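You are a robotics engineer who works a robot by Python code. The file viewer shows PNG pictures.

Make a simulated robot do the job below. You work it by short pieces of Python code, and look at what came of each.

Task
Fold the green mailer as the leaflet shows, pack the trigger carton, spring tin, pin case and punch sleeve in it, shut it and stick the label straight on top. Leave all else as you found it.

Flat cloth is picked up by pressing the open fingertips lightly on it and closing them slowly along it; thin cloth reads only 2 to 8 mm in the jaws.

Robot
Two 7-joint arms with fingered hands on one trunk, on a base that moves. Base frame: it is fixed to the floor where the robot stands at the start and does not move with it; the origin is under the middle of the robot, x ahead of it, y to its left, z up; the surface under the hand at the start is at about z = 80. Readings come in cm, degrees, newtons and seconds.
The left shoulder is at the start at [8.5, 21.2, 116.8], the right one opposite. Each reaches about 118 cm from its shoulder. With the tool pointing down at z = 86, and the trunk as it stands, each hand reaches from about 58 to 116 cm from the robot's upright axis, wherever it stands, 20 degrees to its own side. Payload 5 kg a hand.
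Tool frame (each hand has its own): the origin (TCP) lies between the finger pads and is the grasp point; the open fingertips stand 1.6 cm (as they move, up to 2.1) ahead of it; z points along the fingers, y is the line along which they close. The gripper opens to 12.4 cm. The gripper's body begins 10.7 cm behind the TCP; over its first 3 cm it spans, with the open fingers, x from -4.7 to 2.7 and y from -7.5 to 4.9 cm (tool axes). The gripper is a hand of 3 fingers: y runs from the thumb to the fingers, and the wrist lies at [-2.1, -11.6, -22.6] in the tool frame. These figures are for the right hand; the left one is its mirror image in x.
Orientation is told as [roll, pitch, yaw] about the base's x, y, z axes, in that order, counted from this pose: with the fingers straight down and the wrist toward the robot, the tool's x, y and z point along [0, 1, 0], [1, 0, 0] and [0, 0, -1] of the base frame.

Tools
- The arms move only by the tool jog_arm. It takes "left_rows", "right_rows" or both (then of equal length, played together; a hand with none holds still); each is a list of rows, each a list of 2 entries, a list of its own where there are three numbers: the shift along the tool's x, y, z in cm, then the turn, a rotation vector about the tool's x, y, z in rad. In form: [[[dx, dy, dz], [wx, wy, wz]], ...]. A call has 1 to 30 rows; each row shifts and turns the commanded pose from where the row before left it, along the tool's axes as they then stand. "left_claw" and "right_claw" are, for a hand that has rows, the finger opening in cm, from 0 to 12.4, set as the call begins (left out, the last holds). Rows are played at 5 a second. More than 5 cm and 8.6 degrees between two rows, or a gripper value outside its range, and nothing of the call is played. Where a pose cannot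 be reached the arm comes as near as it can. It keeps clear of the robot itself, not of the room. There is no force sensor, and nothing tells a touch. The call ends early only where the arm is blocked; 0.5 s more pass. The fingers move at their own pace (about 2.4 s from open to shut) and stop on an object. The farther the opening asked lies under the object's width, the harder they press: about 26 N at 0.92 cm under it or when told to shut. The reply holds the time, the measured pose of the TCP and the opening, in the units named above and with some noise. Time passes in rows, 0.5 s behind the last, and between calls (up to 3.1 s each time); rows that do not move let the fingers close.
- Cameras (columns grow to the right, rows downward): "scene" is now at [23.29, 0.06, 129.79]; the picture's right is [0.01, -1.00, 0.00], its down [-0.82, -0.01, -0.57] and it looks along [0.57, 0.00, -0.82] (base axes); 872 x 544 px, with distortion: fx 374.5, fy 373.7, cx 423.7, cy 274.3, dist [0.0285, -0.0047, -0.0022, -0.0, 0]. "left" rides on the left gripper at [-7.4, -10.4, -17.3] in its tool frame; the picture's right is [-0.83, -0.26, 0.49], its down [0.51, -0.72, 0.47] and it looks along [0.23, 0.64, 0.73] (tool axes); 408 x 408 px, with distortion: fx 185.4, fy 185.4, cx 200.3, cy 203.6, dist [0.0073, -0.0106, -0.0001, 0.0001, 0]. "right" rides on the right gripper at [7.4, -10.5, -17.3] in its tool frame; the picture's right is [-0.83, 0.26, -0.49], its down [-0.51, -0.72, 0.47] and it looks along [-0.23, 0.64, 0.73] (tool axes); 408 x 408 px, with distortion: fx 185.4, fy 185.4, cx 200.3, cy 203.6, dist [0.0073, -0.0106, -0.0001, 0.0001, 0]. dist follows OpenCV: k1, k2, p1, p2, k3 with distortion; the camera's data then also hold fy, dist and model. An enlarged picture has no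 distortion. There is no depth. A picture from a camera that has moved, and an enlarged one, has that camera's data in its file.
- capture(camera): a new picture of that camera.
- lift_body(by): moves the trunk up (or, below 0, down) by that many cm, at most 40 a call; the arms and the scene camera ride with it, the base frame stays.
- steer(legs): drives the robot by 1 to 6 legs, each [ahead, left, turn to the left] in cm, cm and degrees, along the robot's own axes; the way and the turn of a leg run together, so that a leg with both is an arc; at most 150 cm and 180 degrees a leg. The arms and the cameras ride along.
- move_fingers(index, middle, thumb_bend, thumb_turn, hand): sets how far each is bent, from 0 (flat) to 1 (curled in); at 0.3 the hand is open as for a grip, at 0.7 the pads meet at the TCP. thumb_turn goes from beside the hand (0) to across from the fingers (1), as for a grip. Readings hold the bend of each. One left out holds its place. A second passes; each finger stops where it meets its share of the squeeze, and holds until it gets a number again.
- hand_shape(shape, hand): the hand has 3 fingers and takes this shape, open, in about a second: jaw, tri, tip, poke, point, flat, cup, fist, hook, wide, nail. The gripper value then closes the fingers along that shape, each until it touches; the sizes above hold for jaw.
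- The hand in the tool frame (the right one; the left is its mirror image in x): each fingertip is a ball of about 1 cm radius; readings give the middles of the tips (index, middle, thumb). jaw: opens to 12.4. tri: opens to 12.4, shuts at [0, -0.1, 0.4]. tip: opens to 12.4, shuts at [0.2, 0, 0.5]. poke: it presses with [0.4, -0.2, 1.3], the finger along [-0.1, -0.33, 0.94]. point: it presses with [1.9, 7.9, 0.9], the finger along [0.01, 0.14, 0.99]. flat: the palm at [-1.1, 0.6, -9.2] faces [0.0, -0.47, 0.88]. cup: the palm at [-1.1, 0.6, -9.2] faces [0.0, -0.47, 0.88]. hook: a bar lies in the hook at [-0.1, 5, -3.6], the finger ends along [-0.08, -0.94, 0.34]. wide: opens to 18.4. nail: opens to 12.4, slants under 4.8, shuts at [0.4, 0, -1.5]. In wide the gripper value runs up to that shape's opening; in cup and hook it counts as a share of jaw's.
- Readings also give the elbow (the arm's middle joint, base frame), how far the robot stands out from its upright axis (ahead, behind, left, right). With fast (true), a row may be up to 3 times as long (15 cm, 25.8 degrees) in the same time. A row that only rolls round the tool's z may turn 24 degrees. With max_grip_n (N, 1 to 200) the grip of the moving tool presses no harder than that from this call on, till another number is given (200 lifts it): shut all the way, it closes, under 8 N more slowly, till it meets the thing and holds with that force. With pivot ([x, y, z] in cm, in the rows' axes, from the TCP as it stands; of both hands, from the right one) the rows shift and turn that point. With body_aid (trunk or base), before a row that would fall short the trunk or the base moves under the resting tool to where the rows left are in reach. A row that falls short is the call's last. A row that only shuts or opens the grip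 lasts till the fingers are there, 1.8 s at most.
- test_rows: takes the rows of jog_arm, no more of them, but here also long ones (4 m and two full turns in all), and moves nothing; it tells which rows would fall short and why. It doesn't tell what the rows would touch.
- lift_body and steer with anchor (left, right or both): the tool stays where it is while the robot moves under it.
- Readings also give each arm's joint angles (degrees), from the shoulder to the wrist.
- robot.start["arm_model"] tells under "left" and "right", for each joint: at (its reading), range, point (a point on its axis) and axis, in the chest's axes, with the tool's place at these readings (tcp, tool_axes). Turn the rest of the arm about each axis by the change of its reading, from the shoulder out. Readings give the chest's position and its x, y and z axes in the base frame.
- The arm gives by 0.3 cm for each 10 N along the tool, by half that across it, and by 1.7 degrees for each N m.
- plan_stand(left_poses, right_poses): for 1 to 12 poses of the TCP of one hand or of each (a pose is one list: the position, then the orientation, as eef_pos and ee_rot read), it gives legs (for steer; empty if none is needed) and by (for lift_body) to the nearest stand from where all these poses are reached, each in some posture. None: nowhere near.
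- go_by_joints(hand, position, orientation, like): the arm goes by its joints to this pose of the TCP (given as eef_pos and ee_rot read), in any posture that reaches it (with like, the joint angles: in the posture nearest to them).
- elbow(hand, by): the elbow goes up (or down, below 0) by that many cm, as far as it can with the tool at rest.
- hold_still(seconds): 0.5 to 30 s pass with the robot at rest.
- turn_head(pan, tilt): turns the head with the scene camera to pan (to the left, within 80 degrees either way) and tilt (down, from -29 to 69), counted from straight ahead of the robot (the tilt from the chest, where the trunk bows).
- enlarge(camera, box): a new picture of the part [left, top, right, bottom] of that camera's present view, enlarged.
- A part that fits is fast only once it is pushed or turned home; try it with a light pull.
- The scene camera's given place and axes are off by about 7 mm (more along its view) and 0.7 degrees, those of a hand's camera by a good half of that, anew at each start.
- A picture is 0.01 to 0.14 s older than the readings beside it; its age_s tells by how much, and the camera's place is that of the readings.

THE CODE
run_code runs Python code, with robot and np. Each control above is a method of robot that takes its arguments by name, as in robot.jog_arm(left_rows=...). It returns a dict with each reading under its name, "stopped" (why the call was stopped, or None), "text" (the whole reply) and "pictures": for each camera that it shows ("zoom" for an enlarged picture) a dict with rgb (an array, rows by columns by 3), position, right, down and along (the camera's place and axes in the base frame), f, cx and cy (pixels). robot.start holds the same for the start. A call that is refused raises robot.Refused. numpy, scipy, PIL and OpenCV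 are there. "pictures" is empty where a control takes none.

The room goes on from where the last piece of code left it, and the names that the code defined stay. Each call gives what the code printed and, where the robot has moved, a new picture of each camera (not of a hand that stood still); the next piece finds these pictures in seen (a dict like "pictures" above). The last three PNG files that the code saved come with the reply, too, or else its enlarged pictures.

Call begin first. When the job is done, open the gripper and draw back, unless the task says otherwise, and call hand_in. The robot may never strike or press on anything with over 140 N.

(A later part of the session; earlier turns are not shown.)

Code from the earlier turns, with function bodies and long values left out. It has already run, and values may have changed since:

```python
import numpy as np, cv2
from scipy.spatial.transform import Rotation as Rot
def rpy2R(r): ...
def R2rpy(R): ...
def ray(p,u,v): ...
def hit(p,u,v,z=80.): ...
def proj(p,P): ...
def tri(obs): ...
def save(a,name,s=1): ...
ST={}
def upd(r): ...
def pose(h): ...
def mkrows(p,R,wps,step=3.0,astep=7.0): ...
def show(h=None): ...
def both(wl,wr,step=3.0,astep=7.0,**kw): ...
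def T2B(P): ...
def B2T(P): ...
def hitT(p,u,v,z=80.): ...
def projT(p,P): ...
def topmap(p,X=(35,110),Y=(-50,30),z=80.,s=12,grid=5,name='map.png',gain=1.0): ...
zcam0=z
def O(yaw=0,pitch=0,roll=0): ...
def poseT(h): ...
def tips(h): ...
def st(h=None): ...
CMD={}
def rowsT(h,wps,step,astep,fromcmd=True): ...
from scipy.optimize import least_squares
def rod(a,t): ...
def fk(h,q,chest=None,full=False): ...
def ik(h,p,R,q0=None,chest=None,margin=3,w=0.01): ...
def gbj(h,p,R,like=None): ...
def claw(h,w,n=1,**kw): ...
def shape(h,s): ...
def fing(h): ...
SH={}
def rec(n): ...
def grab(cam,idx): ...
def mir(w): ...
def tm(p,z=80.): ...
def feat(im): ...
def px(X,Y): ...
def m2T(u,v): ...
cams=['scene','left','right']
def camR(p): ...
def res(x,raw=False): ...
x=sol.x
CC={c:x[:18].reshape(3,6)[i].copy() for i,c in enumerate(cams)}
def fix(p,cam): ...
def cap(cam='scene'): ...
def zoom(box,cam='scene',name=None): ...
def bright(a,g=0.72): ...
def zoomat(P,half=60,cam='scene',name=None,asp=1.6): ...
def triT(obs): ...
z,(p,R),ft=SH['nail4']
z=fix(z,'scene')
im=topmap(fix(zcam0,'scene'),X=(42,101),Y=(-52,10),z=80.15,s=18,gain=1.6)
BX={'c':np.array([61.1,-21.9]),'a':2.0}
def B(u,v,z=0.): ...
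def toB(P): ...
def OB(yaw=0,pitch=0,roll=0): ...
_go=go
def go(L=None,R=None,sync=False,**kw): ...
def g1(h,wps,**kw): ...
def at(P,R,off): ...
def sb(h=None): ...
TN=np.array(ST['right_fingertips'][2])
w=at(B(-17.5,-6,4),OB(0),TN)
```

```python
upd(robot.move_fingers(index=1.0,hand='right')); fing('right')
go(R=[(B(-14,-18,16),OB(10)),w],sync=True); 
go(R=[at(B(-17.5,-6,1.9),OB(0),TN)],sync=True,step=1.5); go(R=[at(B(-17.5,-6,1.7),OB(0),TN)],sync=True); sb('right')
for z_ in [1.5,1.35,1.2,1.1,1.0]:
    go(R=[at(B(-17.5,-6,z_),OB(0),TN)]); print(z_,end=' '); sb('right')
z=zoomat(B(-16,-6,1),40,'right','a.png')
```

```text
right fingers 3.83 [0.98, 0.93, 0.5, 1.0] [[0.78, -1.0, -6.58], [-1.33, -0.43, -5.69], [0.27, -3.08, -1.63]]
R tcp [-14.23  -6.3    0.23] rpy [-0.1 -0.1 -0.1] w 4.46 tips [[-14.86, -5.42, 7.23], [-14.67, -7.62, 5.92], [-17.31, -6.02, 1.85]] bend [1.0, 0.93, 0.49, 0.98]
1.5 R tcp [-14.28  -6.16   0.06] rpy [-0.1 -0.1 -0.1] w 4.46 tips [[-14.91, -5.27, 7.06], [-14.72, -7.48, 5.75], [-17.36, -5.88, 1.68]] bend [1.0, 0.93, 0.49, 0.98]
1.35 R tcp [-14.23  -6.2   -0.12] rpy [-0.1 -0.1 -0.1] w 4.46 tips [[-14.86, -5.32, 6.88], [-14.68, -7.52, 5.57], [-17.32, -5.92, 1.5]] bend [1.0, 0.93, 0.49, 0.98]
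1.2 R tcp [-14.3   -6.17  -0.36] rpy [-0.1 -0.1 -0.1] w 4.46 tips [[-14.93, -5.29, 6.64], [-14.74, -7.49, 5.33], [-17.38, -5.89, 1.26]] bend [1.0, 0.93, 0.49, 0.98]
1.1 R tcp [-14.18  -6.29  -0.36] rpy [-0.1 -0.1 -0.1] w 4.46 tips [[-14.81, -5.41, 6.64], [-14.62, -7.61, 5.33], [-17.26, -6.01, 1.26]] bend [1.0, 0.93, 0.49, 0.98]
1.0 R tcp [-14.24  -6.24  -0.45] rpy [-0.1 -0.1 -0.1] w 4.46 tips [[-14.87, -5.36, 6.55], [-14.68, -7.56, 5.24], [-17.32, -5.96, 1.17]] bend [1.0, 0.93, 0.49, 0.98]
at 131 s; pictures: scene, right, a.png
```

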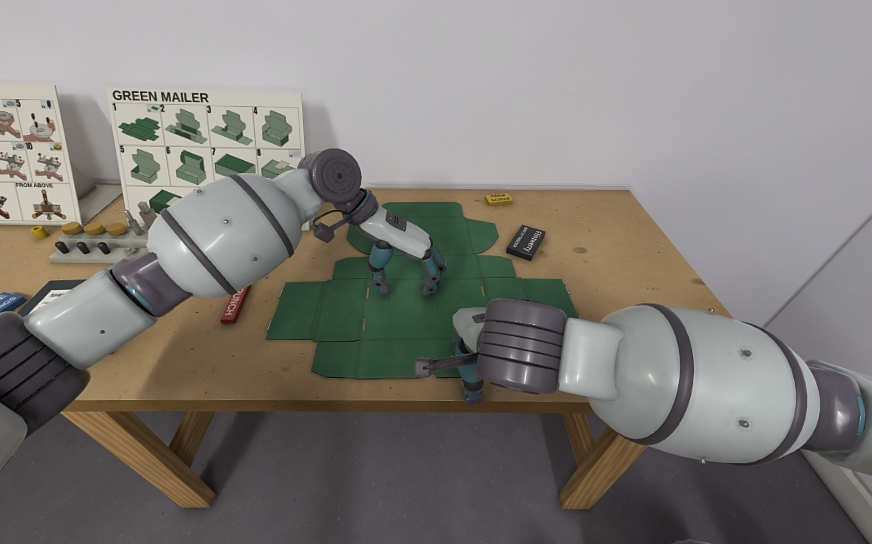

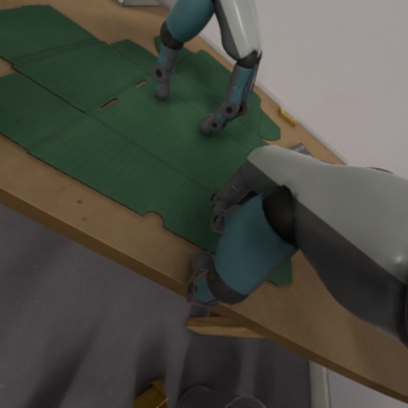

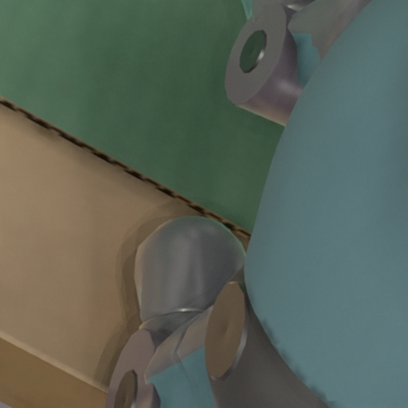

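```python
for z_ in [0.85,0.7]:
    go(R=[at(B(-17.5,-6,z_),OB(0),TN)]); print(z_,end=' '); sb('right')
for u_ in [-16.7,-16.2,-15.7,-15.0]:
    go(R=[at(B(u_,-6,0.8),OB(0),TN)],step=0.3); print(u_,end=' '); sb('right')
z=zoomat(B(-15,-5,1),60,'right','a.png')
z=zoomat(B(-12,2,1),110,'scene','b.png')
```

```text
0.85 R tcp [-14.21  -6.24  -0.58] rpy [-0.1  0.  -0.1] w 4.41 tips [[-14.82, -5.35, 6.42], [-14.64, -7.55, 5.11], [-17.26, -5.97, 1.13]] bend [1.0, 0.93, 0.49, 0.98]
err right [-0.23 -0.05 -0.33] 0.1
0.7 R tcp [-14.19  -6.23  -0.6 ] rpy [-0.1  0.  -0.1] w 4.42 tips [[-14.81, -5.35, 6.4], [-14.62, -7.55, 5.09], [-17.24, -5.96, 1.11]] bend [1.0, 0.93, 0.49, 0.98]
-16.7 R tcp [-13.63  -6.28  -0.67] rpy [-0.2  0.  -0.3] w 4.42 tips [[-14.25, -5.38, 6.33], [-14.07, -7.59, 5.02], [-16.68, -6.0, 1.04]] bend [1.0, 0.93, 0.49, 0.98]
err right [-0.1  -0.   -0.34] 0.4
-16.2 R tcp [-13.02  -6.27  -0.49] rpy [-0.2  0.  -0.3] w 4.46 tips [[-13.63, -5.37, 6.51], [-13.46, -7.58, 5.2], [-16.12, -5.87, 1.11]] bend [1.0, 0.93, 0.48, 0.98]
err right [ 0.01 -0.04 -0.3 ] 0.2
-15.7 R tcp [-12.63  -6.23  -0.53] rpy [-0.1  0.  -0.2] w 4.5 tips [[-13.24, -5.35, 6.47], [-13.06, -7.55, 5.16], [-15.87, -5.93, 1.01]] bend [1.0, 0.93, 0.48, 0.98]
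-15.0 R tcp [-11.95  -6.26  -0.56] rpy [-0.1  0.  -0.3] w 4.5 tips [[-12.57, -5.37, 6.44], [-12.39, -7.58, 5.13], [-15.25, -6.08, 1.05]] bend [1.0, 0.93, 0.48, 0.98]
at 136 s; pictures: scene, right, a.png, b.png
```

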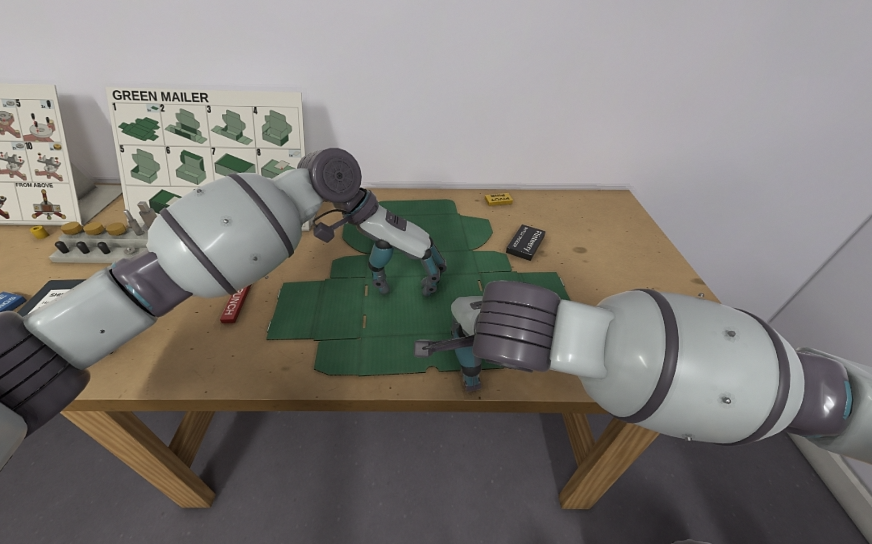

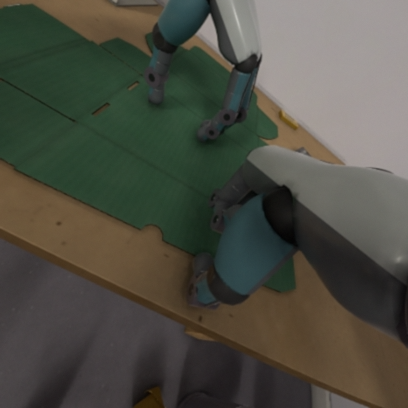

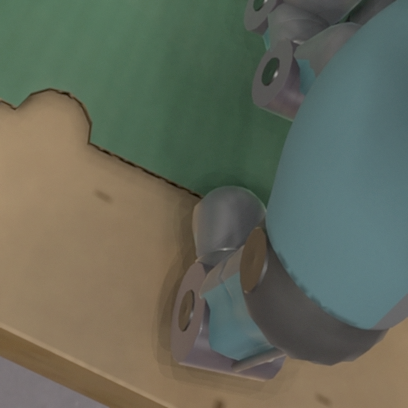

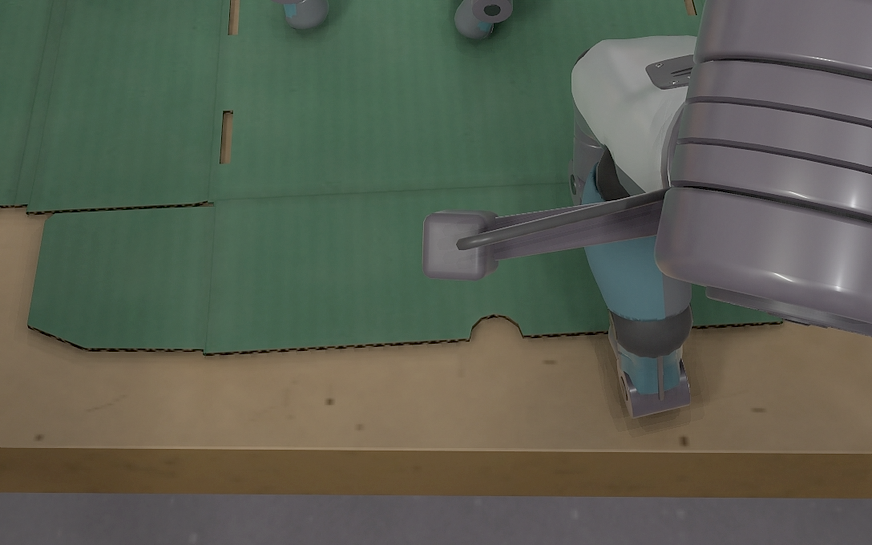

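```python
go(R=[at(B(-17,-6,1.0),OB(0),TN),at(B(-17.5,-6,5),OB(0),TN),(B(-16,-32,12),OB(20))])
go(L=[(B(3.5,4,6),OB(-90)),(B(0,25,18),OB(-60))])
shape('left','jaw'); claw('left',12.4,4)
# model: box frame u ahead, v left
DM=dict(hd=7.8,hw=12.15,fw=11.87,H=7.7,HB=7.8,ear=7.3,so=7.9,st=0.65,si=7.6,lid=15.1,lw=11.0,wing=6.9,tuck=7.2)
ANG=dict(F=0,K=0,FL=0,FR=0,KL=0,KR=0,SL=0,SR=0,S1L=0,S1R=0,S2L=0,S2R=0,LID=0,WL=0,WR=0,TK=0)
def model(A=None):
    A={**ANG,**(A or {})}; D=DM; M={}
    def child(fr,o,d,e,ang):
        # fr=(origin,ax a,ax b,normal); hinge at o (2D), outward dir d (2D), along-hinge e (2D)
        O_,a,b,n=fr; P=O_+a*o[0]+b*o[1]; dd=a*d[0]+b*d[1]; ee=a*e[0]+b*e[1]; t=np.radians(ang)
        return (P,dd*np.cos(t)+n*np.sin(t),ee,n*np.cos(t)-dd*np.sin(t))
    def put(nm,fr,poly): M[nm]=(fr,np.array([fr[0]+fr[1]*p[0]+fr[2]*p[1] for p in poly]))
    base=(np.array([0,0,0.1]),np.array([1.,0,0]),np.array([0,1.,0]),np.array([0,0,1.]))
    put('B',base,[(-D['hd'],D['hw']),(D['hd'],D['hw']),(D['hd'],-D['hw']),(-D['hd'],-D['hw'])])
    for s,n in((1,'L'),(-1,'R')):
        for k,uu in enumerate((-4.1,4.1)): put(f'slot{n}{k}',base,[(uu-1.55,s*11.3),(uu+1.55,s*11.3),(uu+1.55,s*11.72),(uu-1.55,s*11.72)])
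    for w,sg,H in(('F',-1,D['H']),('K',1,D['HB'])):
        f=child(base,(sg*D['hd'],0),(sg,0),(0,1),A[w]); put(w,f,[(0,D['fw']),(H,D['fw']),(H,-D['fw']),(0,-D['fw'])])
        for s,n in((1,'L'),(-1,'R')):
            e=child(f,(0,s*D['fw']),(0,s),(1,0),A[w+n]); put(w+n,e,[(0,0.25),(D['ear'],0.25),(D['ear'],6.1),(4.8,7.3),(0,7.55)])
    l=child(f,(D['HB'],0),(1,0),(0,1),A['LID']); put('LID',l,[(0,D['lw']),(D['lid'],D['lw']),(D['lid'],-D['lw']),(0,-D['lw'])])
    t=child(l,(D['lid'],0),(1,0),(0,1),A['TK']); put('TK',t,[(0,10.6),(5.6,10.6),(6.8,10),(7.2,8.8),(7.2,-8.8),(6.8,-10),(5.6,-10.6),(0,-10.6)])
    for s,n in((1,'L'),(-1,'R')):
        w=child(l,(0,s*D['lw']),(0,s),(1,0),A['W'+n]); put('W'+n,w,[(0,0.2),(1.7,0.6),(3.4,1.8),(5.2,3.9),(6.9,6.7),(6.9,12.1),(0,14.5)])
        o=child(base,(0,s*D['hw']),(0,s),(1,0),A['S'+n]); put('S'+n,o,[(0,-7.85),(D['so'],-7.85),(D['so'],7.85),(0,7.85)])
        r=child(o,(D['so'],0),(1,0),(0,1),A['S1'+n]); put('S1'+n,r,[(0,-7.5),(D['st'],-7.5),(D['st'],7.5),(0,7.5)])
        i=child(r,(D['st'],0),(1,0),(0,1),A['S2'+n]); put('S2'+n,i,[(0,-7.5),(D['si'],-7.2),(D['si'],7.2),(0,7.5)])
    return M
def BB(P): return np.array([B(*p) for p in np.atleast_2d(P)])
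def over(p,A=None,name='a.png',only=None,pts=None,s=1):
    im=bright(p['rgb']).copy(); ov=im.copy()
    for nm,(fr,poly) in model(A).items():
        if only and not any(nm==o or (o=='slot' and nm.startswith('slot')) for o in only): continue
        uv=projT(p,BB(poly)); 
        if np.abs(uv).max()<1e4: cv2.polylines(ov,[np.round(uv*8).astype(np.int32)],True,(255,255,0),1,cv2.LINE_AA,3)
    if pts is not None:
        for q in projT(p,BB(pts)): cv2.circle(ov,(int(q[0]),int(q[1])),3,(255,0,0),1)
    im=cv2.addWeighted(im,0.5,ov,0.5,0); 
    if name: save(im,name,s)
    return im
def fitm(obs,free,pose=True):
    # obs: (pic,panel,vertex index,u,v)
    def f(x):
        if pose: BX['c']=x[:2].copy();BX['a']=x[2]
        M=model(dict(zip(free,x[3:])))
        return np.concatenate([projT(p,BB(M[n][1][i]))[0]-[u,v] for p,n,i,u,v in obs]+[(x-x0)*0.01])
    x0=np.r_[BX['c'],BX['a'],[ANG[k] for k in free]]
    s=least_squares(f,x0); e=f(s.x); ANG.update(dict(zip(free,s.x[3:])))
    print('c',BX['c'],'a',round(BX['a'],2),{k:round(ANG[k],1) for k in free},'res',e[:2*len(obs)].round(0))
zref=fix(zcam0,'scene'); BX0=dict(BX)
def boxmap(p,bx,U=(-18,40),V=(-30,30),s=10,z=80.15):
    uu,vv=np.meshgrid(np.arange(U[1],U[0],-1/s),np.arange(V[1],V[0],-1/s),indexing='ij'); a=np.radians(bx['a'])
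    P=np.c_[(bx['c'][0]+uu*np.cos(a)-vv*np.sin(a)).ravel(),(bx['c'][1]+uu*np.sin(a)+vv*np.cos(a)).ravel(),np.full(uu.size,z)]
    Q=(T2B(P)-p['position'])@camR(p); q=np.c_[Q[:,0]/Q[:,2]*p['f']+p['cx'],Q[:,1]/Q[:,2]*p.get('fy',p['f'])+p['cy']].reshape(*uu.shape,2).astype(np.float32)
    return cv2.remap(np.ascontiguousarray(p['rgb']),q[...,0],q[...,1],cv2.INTER_LINEAR)
def green(im): 
    g=im.astype(np.float32)+2; return np.clip((np.log(g[...,1]/g[...,0])+0.1)*2,0,1)
GREF=green(boxmap(zref,BX0))
def fitflat(p):
    for it in range(3):
        m=boxmap(p,BX); g=green(m); W=np.eye(2,3,dtype=np.float32); mk=cv2.erode((m.sum(2)>0).astype(np.uint8),np.ones((9,9)))
        cc,W=cv2.findTransformECC(GREF,g,W,cv2.MOTION_EUCLIDEAN,(3,100,1e-6),mk,15 if it==0 else 5)
        c0=np.array([300,400.]); c1=W[:,:2]@c0+W[:,2]; d=(c1-c0)/10
        P=B(-d[1],-d[0]); BX['c']=P[:2]; BX['a']=BX['a']-np.degrees(np.arctan2(W[1,0],W[0,0]))
    print(BX,cc)
z=zoomat(B(6,0,0),175); fitflat(z); over(z)
```

```text
{'c': array([ 62.16, -21.69]), 'a': np.float32(4.4172707)} 0.995350885212945
at 144 s; pictures: scene, right, left, a.png
```

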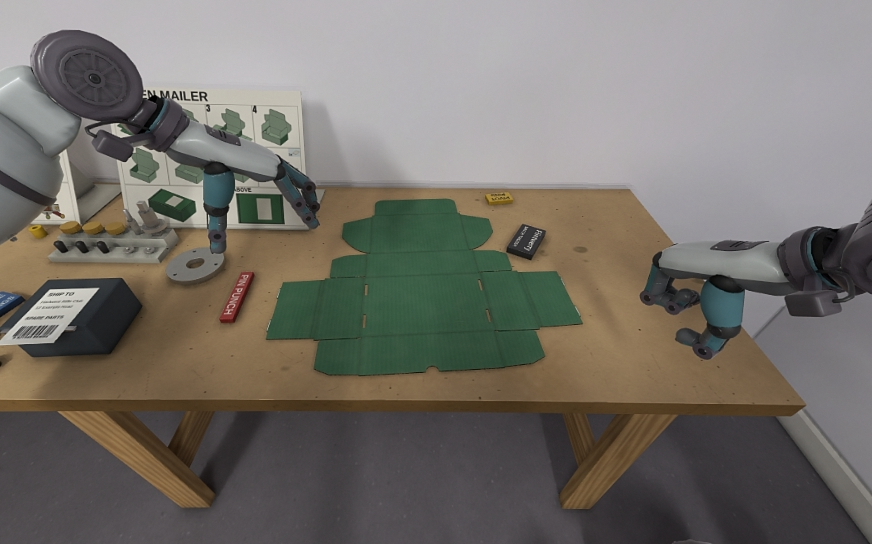

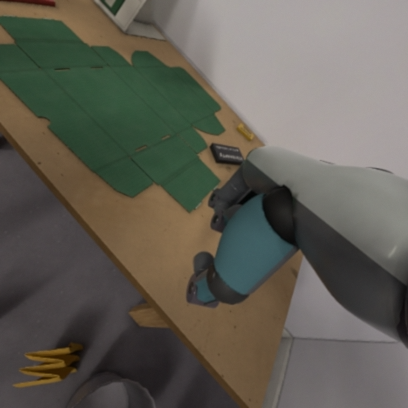

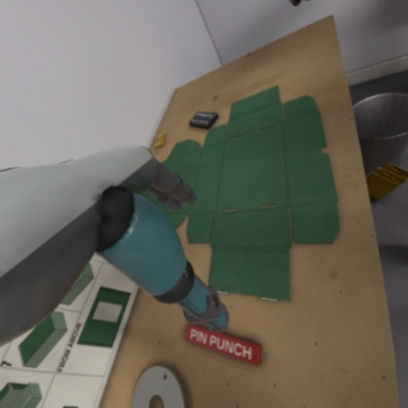

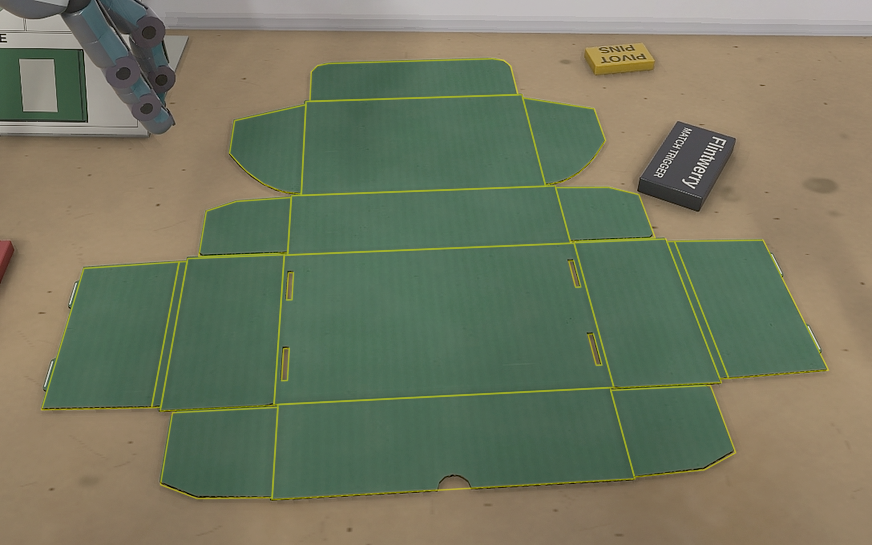

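```python
BX['a']=float(BX['a'])
fing('left')
def touch(h,wfun,z0,z1,dz=0.15,thr=0.15,verbose=False):
    # wfun(z)->pose ; go down until measured z lags
    g1(h,[wfun(z0)],sync=True,step=2); g1(h,[wfun(z0)],sync=True); 
    e0=poseT(h)[0][2]-wfun(z0)[0][2]; z=z0
    while z>z1:
        z-=dz; g1(h,[wfun(z)]); e=poseT(h)[0][2]-wfun(z)[0][2]-e0
        if verbose: print(round(z,2),round(e,2),toB(tips(h))[:,2])
        if e>thr: break
    return z,e
go(L=[(B(3,1,8),OB(-90,1))],sync=True)
print(touch('left',lambda z:(B(3,1,z),OB(-90,1)),2.2,0.9,thr=0.35,verbose=True)); sb('left')
upd(robot.move_fingers(middle=1.0,hand='right')); fing('right')
for pit in [-10,0,10,20]:
    wf=lambda z:at(B(-12,-30,z),OB(20,pit),TN)
    go(R=[wf(3)],sync=True); z,e=touch('right',wf,1.7,0.3,dz=0.12,thr=0.2); print(pit,z,e,toB(tips('right'))[2]); go(R=[wf(3)])
```

```text
left jaw 11.75 [0.31, 0.3, 0.33, 0.98] [[-0.87, 6.78, 0.53], [1.67, 7.18, 0.61], [-0.04, -7.2, 0.13]]
2.05 0.15 [1.62 1.5  2.26]
1.9 0.11 [1.43 1.31 2.07]
1.75 0.08 [1.29 1.19 1.84]
err left [-0.01 -0.13 -0.28] 0.4
1.6 0.23 [1.29 1.19 1.84]
err left [-0.02 -0.07 -0.33] 0.9
1.45 0.28 [1.24 1.14 1.69]
err left [-0.06 -0.09 -0.45] 0.9
1.3 0.4 [1.24 1.36 1.63]
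(1.3000000000000007, np.float64(0.4000000000000057))
L tcp [3.06 1.08 1.75] rpy [  0.2   0.1 -90.1] w 11.72 tips [[2.18, -5.77, 1.24], [4.56, -6.07, 1.36], [3.04, 8.28, 1.63]] bend [0.31, 0.3, 0.33, 0.97]
right fingers 4.4 [1.0, 1.0, 0.49, 0.98] [[0.87, -0.62, -7.0], [-1.4, -0.88, -6.98], [0.29, -3.1, -1.7]]
-10 0.9799999999999996 0.269999999999996 [-12.14 -29.89   1.28]
0 0.7399999999999997 0.20000000000000284 [-11.98 -30.02   0.91]
err right [-0.01  0.11 -0.32] 0.2
err right [ 0.    0.1  -0.43] 0.3
10 0.6199999999999997 0.25 [-12.02 -30.07   1.13]
err right [-0.06 -0.02 -0.31] 0.3
err right [-0.08 -0.02 -0.4 ] 0.4
20 0.7399999999999997 0.25 [-12.05 -29.99   1.25]
at 185 s; pictures: scene, right, left
```

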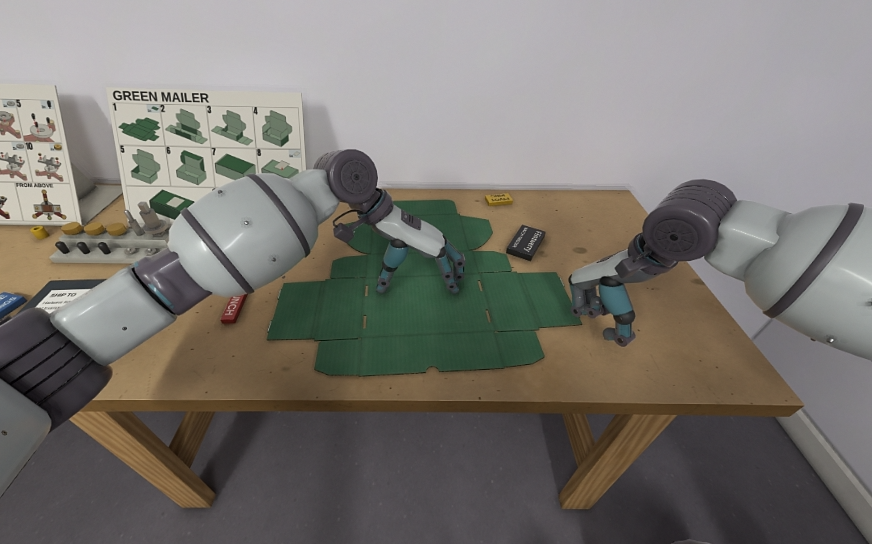

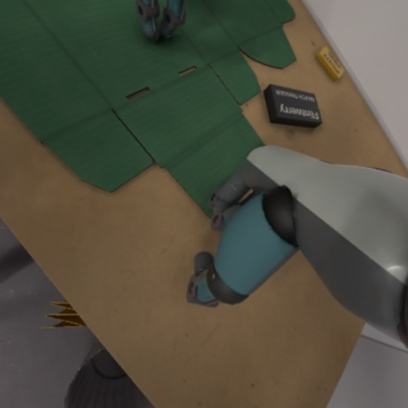

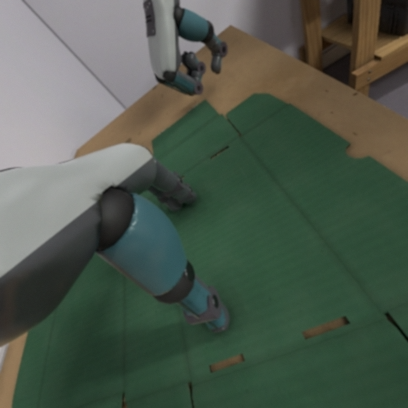

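```python
go(L=[(B(3,1,1.2),OB(-90,-1))]); sb('left')
wf=lambda u,z,pit=10,v=-4.5:at(B(u,v,z),OB(0,pit),TN)
go(R=[at(B(-17.5,-22,6),OB(10,10),TN),wf(-17.5,4)],sync=True)
z_,e=touch('right',lambda z:wf(-17.3,z),1.7,0.4,dz=0.15,thr=0.1); print(z_,e); sb('right')
for u_ in [-16.6,-16.3,-16.0,-15.7]:
    go(R=[wf(u_,z_)],step=0.2); print(u_,end=' '); sb('right')
z=zoomat(B(-15,-3,1),50,'right','a.png')
z=zoomat(B(-12,2,1),110,'scene'); over(z,name='b.png')
```

```text
err left [ 0.01 -0.1  -0.53] 0.8
L tcp [3.   1.1  1.73] rpy [  0.5  -1.6 -90.3] w 11.78 tips [[2.12, -5.83, 1.42], [4.58, -6.07, 1.43], [3.0, 8.3, 1.4]] bend [0.31, 0.3, 0.33, 0.97]
err right [-0.05  0.24  0.2 ] 0.3
err right [ 0.15 -0.26 -0.15] 0.5
err right [ 0.21 -0.27 -0.06] 0.5
err right [ 0.04 -0.14 -0.27] 0.5
0.9500000000000003 0.20000000000000284
R tcp [-14.58  -4.63  -0.92] rpy [-0.1  9.8 -0.4] w 4.41 tips [[-13.99, -3.75, 6.08], [-14.16, -6.01, 6.07], [-17.36, -4.31, 1.31]] bend [1.0, 1.0, 0.5, 0.98]
-16.6 R tcp [-13.93  -4.67  -0.95] rpy [-0.1  9.9 -0.4] w 4.43 tips [[-13.34, -3.79, 6.05], [-13.51, -6.05, 6.04], [-16.71, -4.36, 1.28]] bend [1.0, 1.0, 0.49, 0.98]
-16.3 R tcp [-13.7   -4.62  -1.06] rpy [ 0.   9.9 -0.4] w 4.4 tips [[-13.1, -3.76, 5.94], [-13.27, -6.02, 5.93], [-16.47, -4.31, 1.17]] bend [1.0, 1.0, 0.49, 0.98]
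err right [ 0.16 -0.26 -0.19] 0.4
-16.0 R tcp [-13.39  -4.5   -1.  ] rpy [ 0.   9.9 -0.4] w 4.48 tips [[-12.79, -3.64, 6.0], [-12.96, -5.9, 5.99], [-16.42, -4.17, 1.13]] bend [1.0, 1.0, 0.48, 0.98]
err right [ 0.14 -0.15 -0.24] 0.4
-15.7 R tcp [-13.08  -4.61  -0.95] rpy [ 0.   9.9 -0.4] w 4.55 tips [[-12.48, -3.74, 6.05], [-12.65, -6.0, 6.04], [-16.11, -4.27, 1.18]] bend [1.0, 1.0, 0.47, 0.98]
at 200 s; pictures: scene, right, left, a.png, b.png
```

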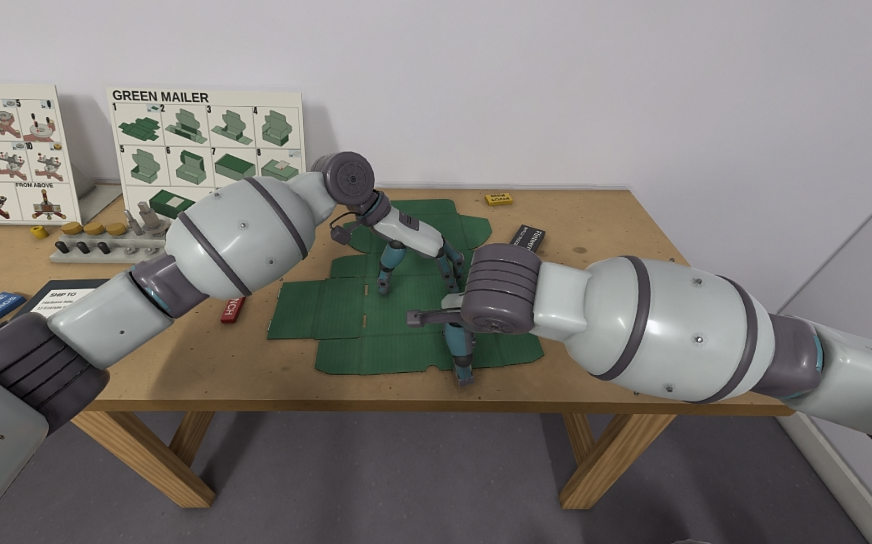

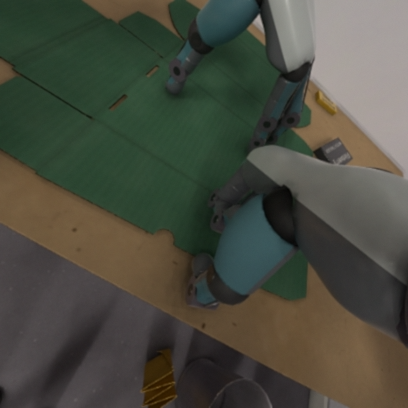

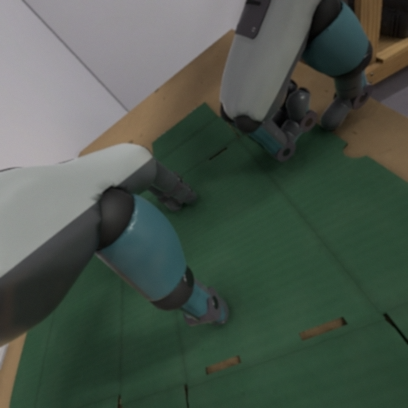

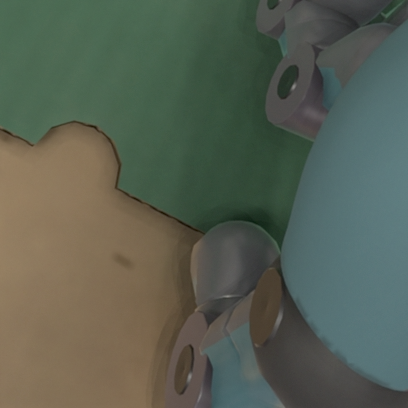

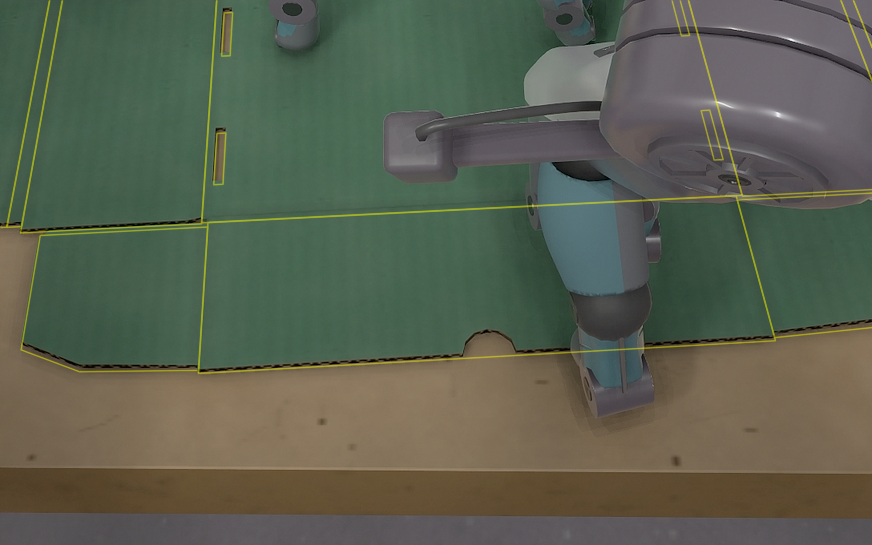

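```python
def arc(th,pre=0.0): 
    t=np.radians(th); return (-7.7-(7.7-pre)*np.cos(t)-0.3, 0.95+(7.7-pre)*np.sin(t))
go(R=[wf(*arc(t)) for t in (3,6,9,12,15,18)],step=0.3); sb('right')
z=zoomat(B(-15,-3,2),60,'right','a.png')
z=zoomat(B(-12,2,1),110,'scene'); over(z,name='b.png')
```

```text
R tcp [-12.49  -4.63   1.29] rpy [-0.1  9.8 -0.4] w 4.4 tips [[-11.91, -3.75, 8.29], [-12.08, -6.01, 8.28], [-15.28, -4.28, 3.35]] bend [1.0, 1.0, 0.49, 0.98]
at 205 s; pictures: scene, right, a.png, b.png
```

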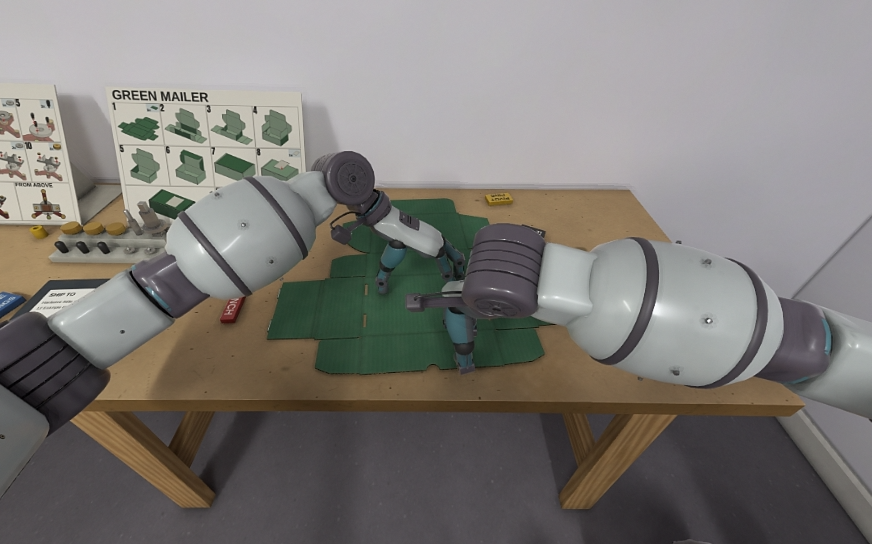

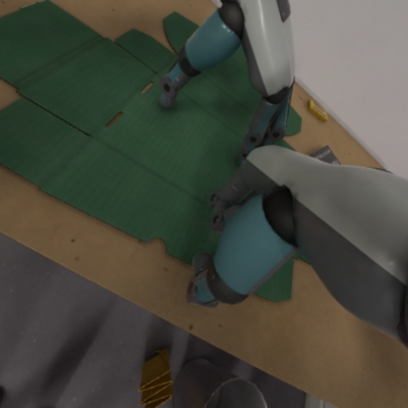

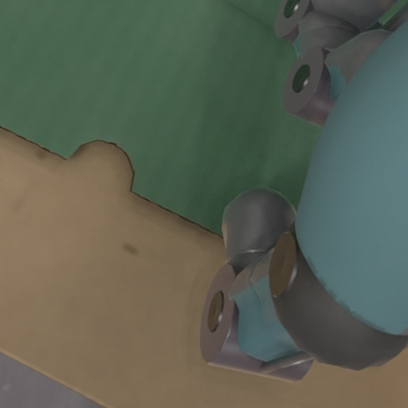

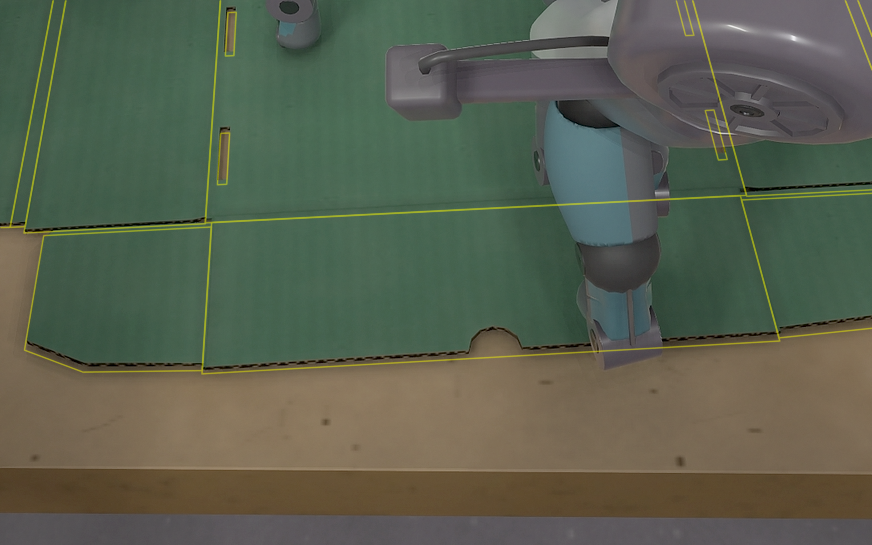

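```python
go(L=[(B(3,1,1.0),OB(-90,-1))])
go(R=[wf(-17.3,3.5,4)])
def edge(name=None):
    z=zoomat(B(-15.5,3,0),60,name=name); out=[]
    for v_ in (2.5,6,10):
        us=np.arange(-17,-11,0.02); uv=projT(z,BB([(u,v_,0.15) for u in us])).astype(np.float32)
        g=cv2.remap(z['rgb'],uv[None,:,0],uv[None,:,1],cv2.INTER_LINEAR)[0].astype(float); gg=g[:,1]-g[:,0]
        out.append(round(us[np.argmax(gg>12)],2))
    return out
print(edge())
z_,e=touch('right',lambda z:wf(-17.0,z,4),1.6,0.4,dz=0.15,thr=0.1); print(z_,e); sb('right')
go(R=[wf(-15.5,z_,4)],step=0.2); sb('right'); print(edge())
for dz,pit in [(0.2,4),(0.35,3),(0.5,1),(0.7,-2),(0.9,-5),(1.2,-8)]:
    go(R=[wf(-15.4,z_+dz,pit)],step=0.1,astep=1.5); print(dz,toB(tips('right'))[2],edge())
z=zoomat(B(-15,-3,1),50,'right','a.png')
```

```text
err left [-0.07  0.04 -0.67] 0.8
[np.float64(-15.1), np.float64(-15.12), np.float64(-15.16)]
0.8500000000000004 0.12999999999999545
R tcp [-14.07  -4.84  -0.76] rpy [0.4 3.8 0.2] w 4.35 tips [[-14.22, -4.02, 6.27], [-14.37, -6.28, 6.23], [-17.03, -4.53, 1.1]] bend [1.0, 1.0, 0.5, 0.98]
err right [ 0.36 -0.   -0.29] 0.6
R tcp [-12.9   -4.74  -0.7 ] rpy [0.5 4.1 0.3] w 4.53 tips [[-13.02, -3.93, 6.33], [-13.17, -6.19, 6.28], [-16.0, -4.52, 1.14]] bend [1.0, 1.0, 0.47, 0.98]
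[np.float64(-15.12), np.float64(-15.14), np.float64(-15.18)]
err right [ 0.28  0.07 -0.16] 0.5
0.2 [-16.03  -4.53   1.2 ] [np.float64(-15.02), np.float64(-15.06), np.float64(-15.1)]
0.35 [-15.75  -4.52   1.19] [np.float64(-14.94), np.float64(-15.0), np.float64(-15.06)]
0.5 [-15.87  -4.58   1.11] [np.float64(-14.9), np.float64(-14.96), np.float64(-15.02)]
0.7 [-15.67  -4.59   1.34] [np.float64(-14.66), np.float64(-14.72), np.float64(-14.82)]
0.9 [-15.89  -4.64   1.43] [np.float64(-14.52), np.float64(-14.58), np.float64(-14.68)]
1.2 [-15.79  -4.6    1.8 ] [np.float64(-12.2), np.float64(-14.44), np.float64(-14.54)]
at 224 s; pictures: scene, right, a.png
```

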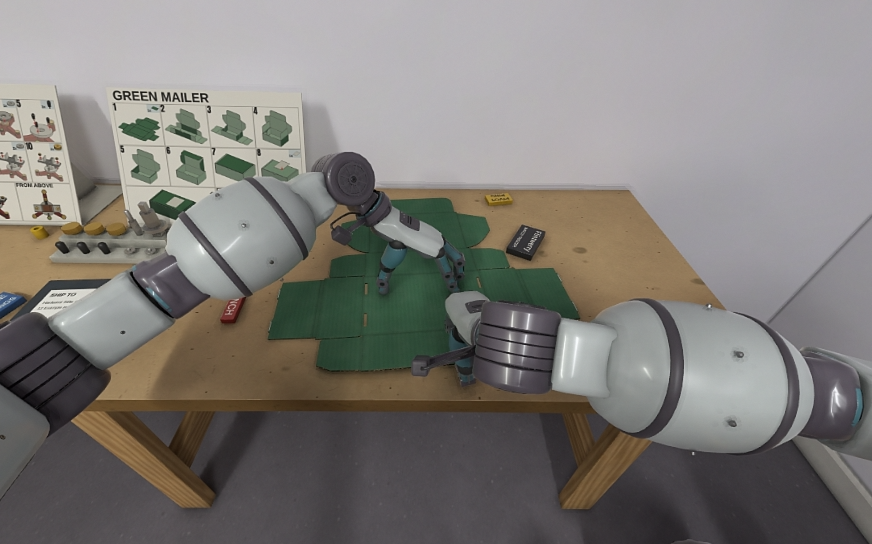

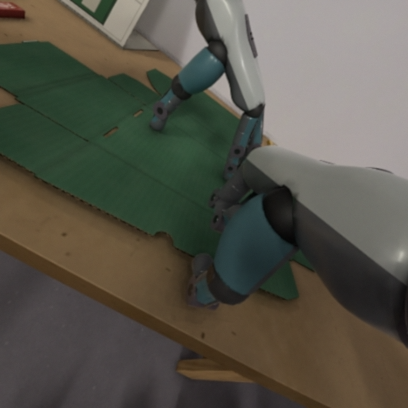

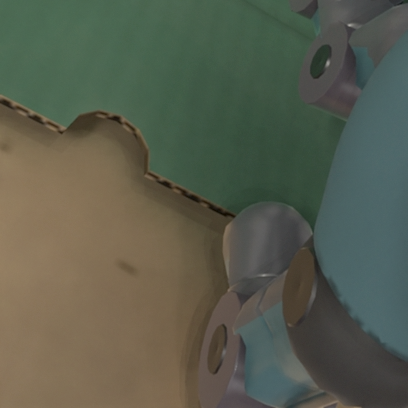

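```python
for u_,zz,pit in [(-15.35,2.5,-12),(-15.25,3.0,-16),(-15.0,3.6,-20)]:
    go(R=[wf(u_,zz,pit)],step=0.15,astep=1.5); print(toB(tips('right'))[2],edge())
z=zoomat(B(-15,-3,2),60,'right','a.png')
z=zoomat(B(-12,2,1),110,'scene'); over(z,name='b.png')
```

```text
[-15.36  -4.5    2.41] [np.float64(-13.54), np.float64(-14.86), np.float64(-14.96)]
[-15.18  -4.52   2.79] [np.float64(-14.78), np.float64(-14.86), np.float64(-14.94)]
[-14.97  -4.6    3.52] [np.float64(-14.78), np.float64(-14.86), np.float64(-14.96)]
at 232 s; pictures: scene, right, a.png, b.png
```

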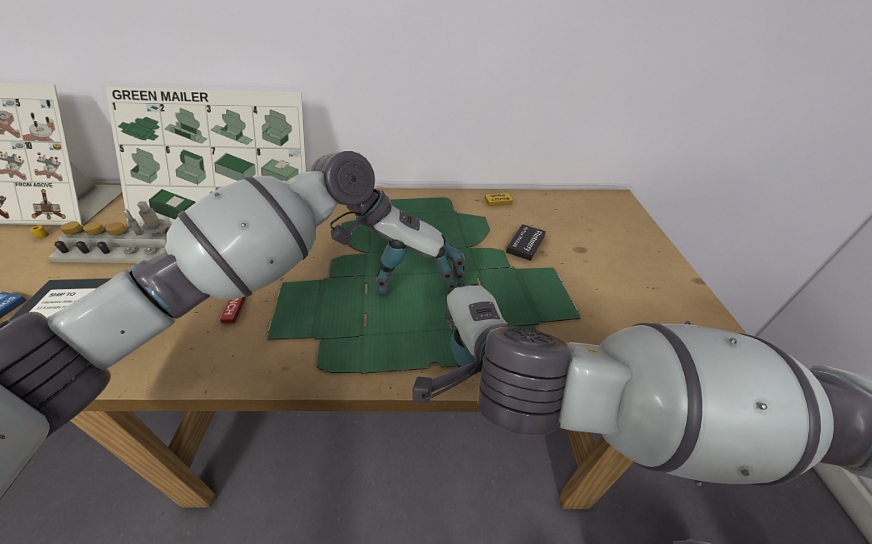

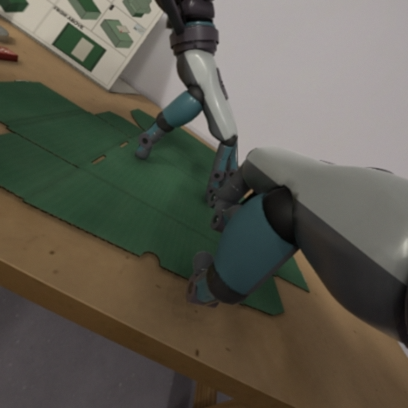

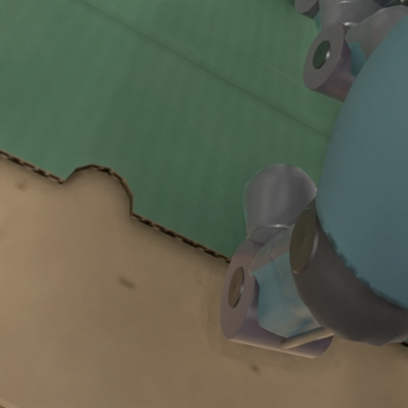

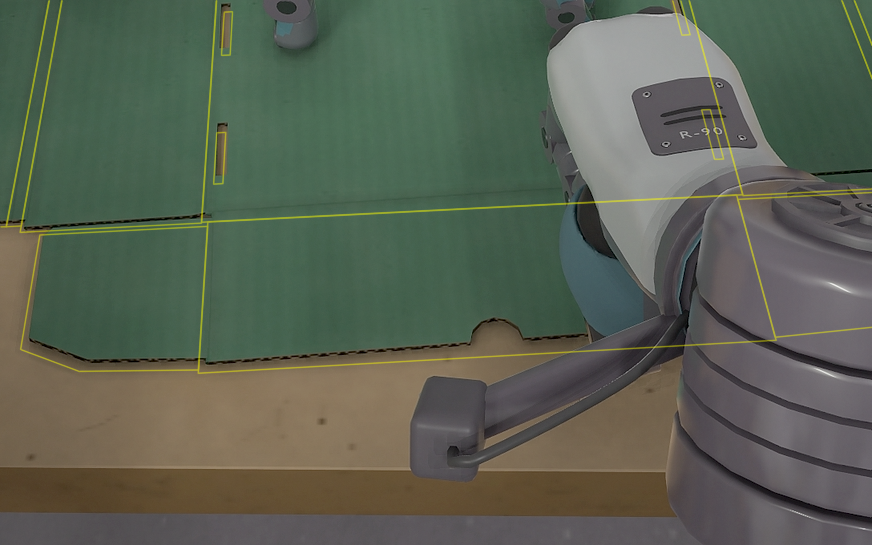

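```python
go(R=[wf(-17.5,7,-10),(B(-16,-36,14),OB(20))])
go(L=[(B(3,1,1.45),OB(-90,-1))])
z=zoomat(B(0,0,0),175); over(z)
print(hitT(z,300,480),hitT(z,700,480))
c=cap(); 
for u_ in (200,450,700):
    col=c['rgb'][390:425,u_].astype(int).sum(1); j=np.argmin(np.diff(col)[:18]); print(hitT(c,u_,390+j+0.5,80))
```

```text
err right [-0.11  0.07  0.33] 0.3
[ 44.14 -13.05  80.  ] [ 44.41 -38.42  80.  ]
[41.69 12.39 80.  ]
[ 41.79 -25.48  80.  ]
[ 41.88 -63.37  80.  ]
at 238 s; pictures: scene, right, a.png
```

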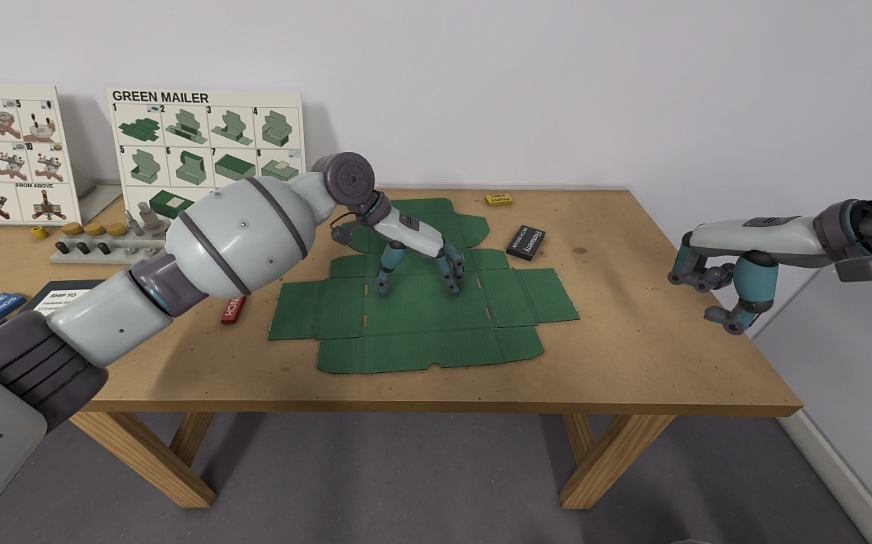

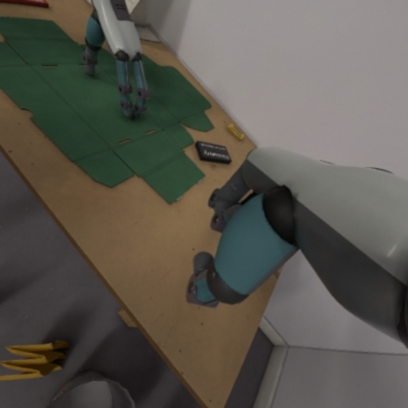

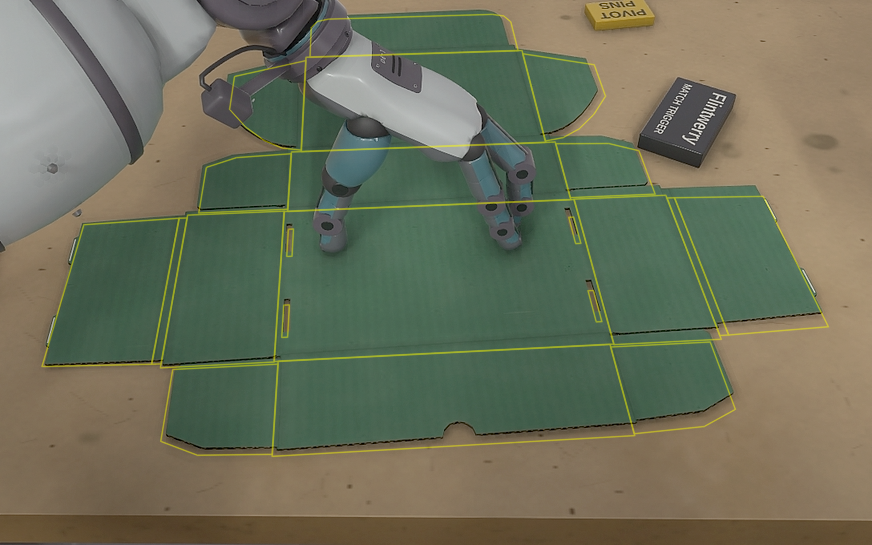

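```python
go(L=[(B(3,1,5),OB(-90,-1))])
r=upd(robot.steer(legs=[[-10,0,0]],anchor='both')); CMD.clear(); print(B2T([*ST['robot x, y, heading'][:2],0]))
upd(robot.turn_head(pan=0,tilt=40))
z=zoomat(B(0,0,0),160); fitflat(z); BX['a']=float(BX['a'])
go(L=[(B(1,2,4),OB(-90,-1))],sync=True)
print(touch('left',lambda z:(B(1,2,z),OB(-90,-1)),2.1,0.9,thr=0.25)); sb('left')
zc=CMD['left'][0][2]-80
BX={'c':np.array([53.8,-22.0]),'a':0.0}
go(L=[(B(1,2,zc),OB(-90,-1))],step=0.6,astep=1); sb('left')
z=zoomat(B(0,0,0),160); over(z)
```

```text
[-21.99 -20.4    0.  ]
{'c': array([ 62.87, -21.67]), 'a': np.float32(5.7313633)} 0.9002211953660598
(1.5000000000000004, np.float64(0.2599999999999909))
L tcp [0.97 1.9  1.67] rpy [  0.   -1.4 -90. ] w 11.67 tips [[0.13, -5.04, 1.34], [2.52, -5.34, 1.39], [1.0, 9.21, 1.37]] bend [0.31, 0.3, 0.34, 0.97]
L tcp [1.   2.05 1.65] rpy [  0.3  -1.5 -89.7] w 11.34 tips [[0.2, -4.89, 1.33], [2.61, -5.18, 1.41], [0.85, 8.75, 1.16]] bend [0.31, 0.3, 0.38, 0.97]
at 253 s; pictures: scene, left, a.png
```

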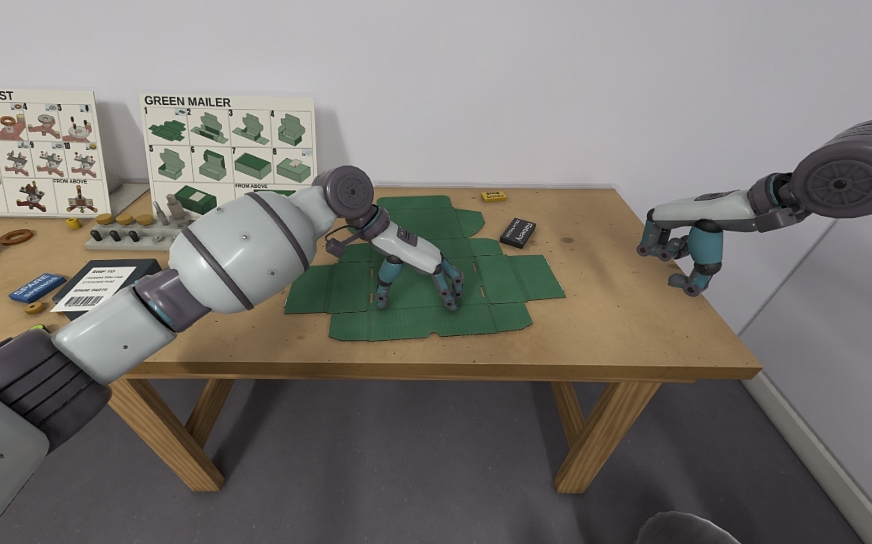

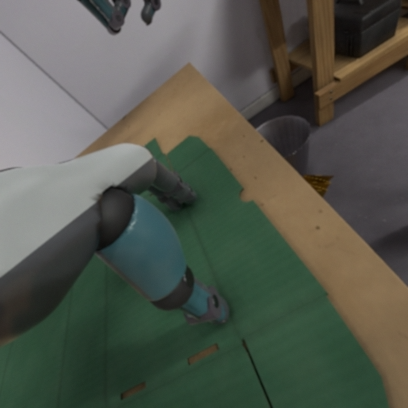

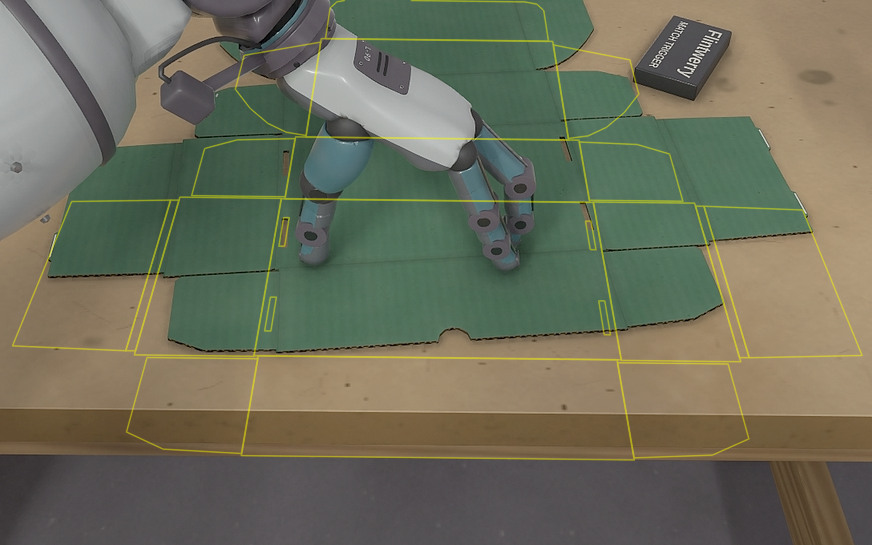

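```python
go(L=[(B(1,2,6),OB(-90,-1))])
BX={'c':np.array([62.87,-21.67]),'a':5.73}
shape('left','wide'); claw('left',18.4,4); fing('left')
go(L=[(B(1,0,4),OB(-90,0))],sync=True)
z=zoomat(B(0,0,4),100,name='a.png'); fitflat(zoomat(B(0,0,0),160))
```

```text
left wide 18.41 [0.15, 0.16, 0.0, 1.0] [[-0.93, 10.09, -1.86], [1.56, 10.18, -1.81], [-0.01, -10.25, -1.89]]
{'c': array([ 62.86, -21.67]), 'a': np.float32(5.7515955)} 0.8718685792742218
at 259 s; pictures: scene, left, a.png
```

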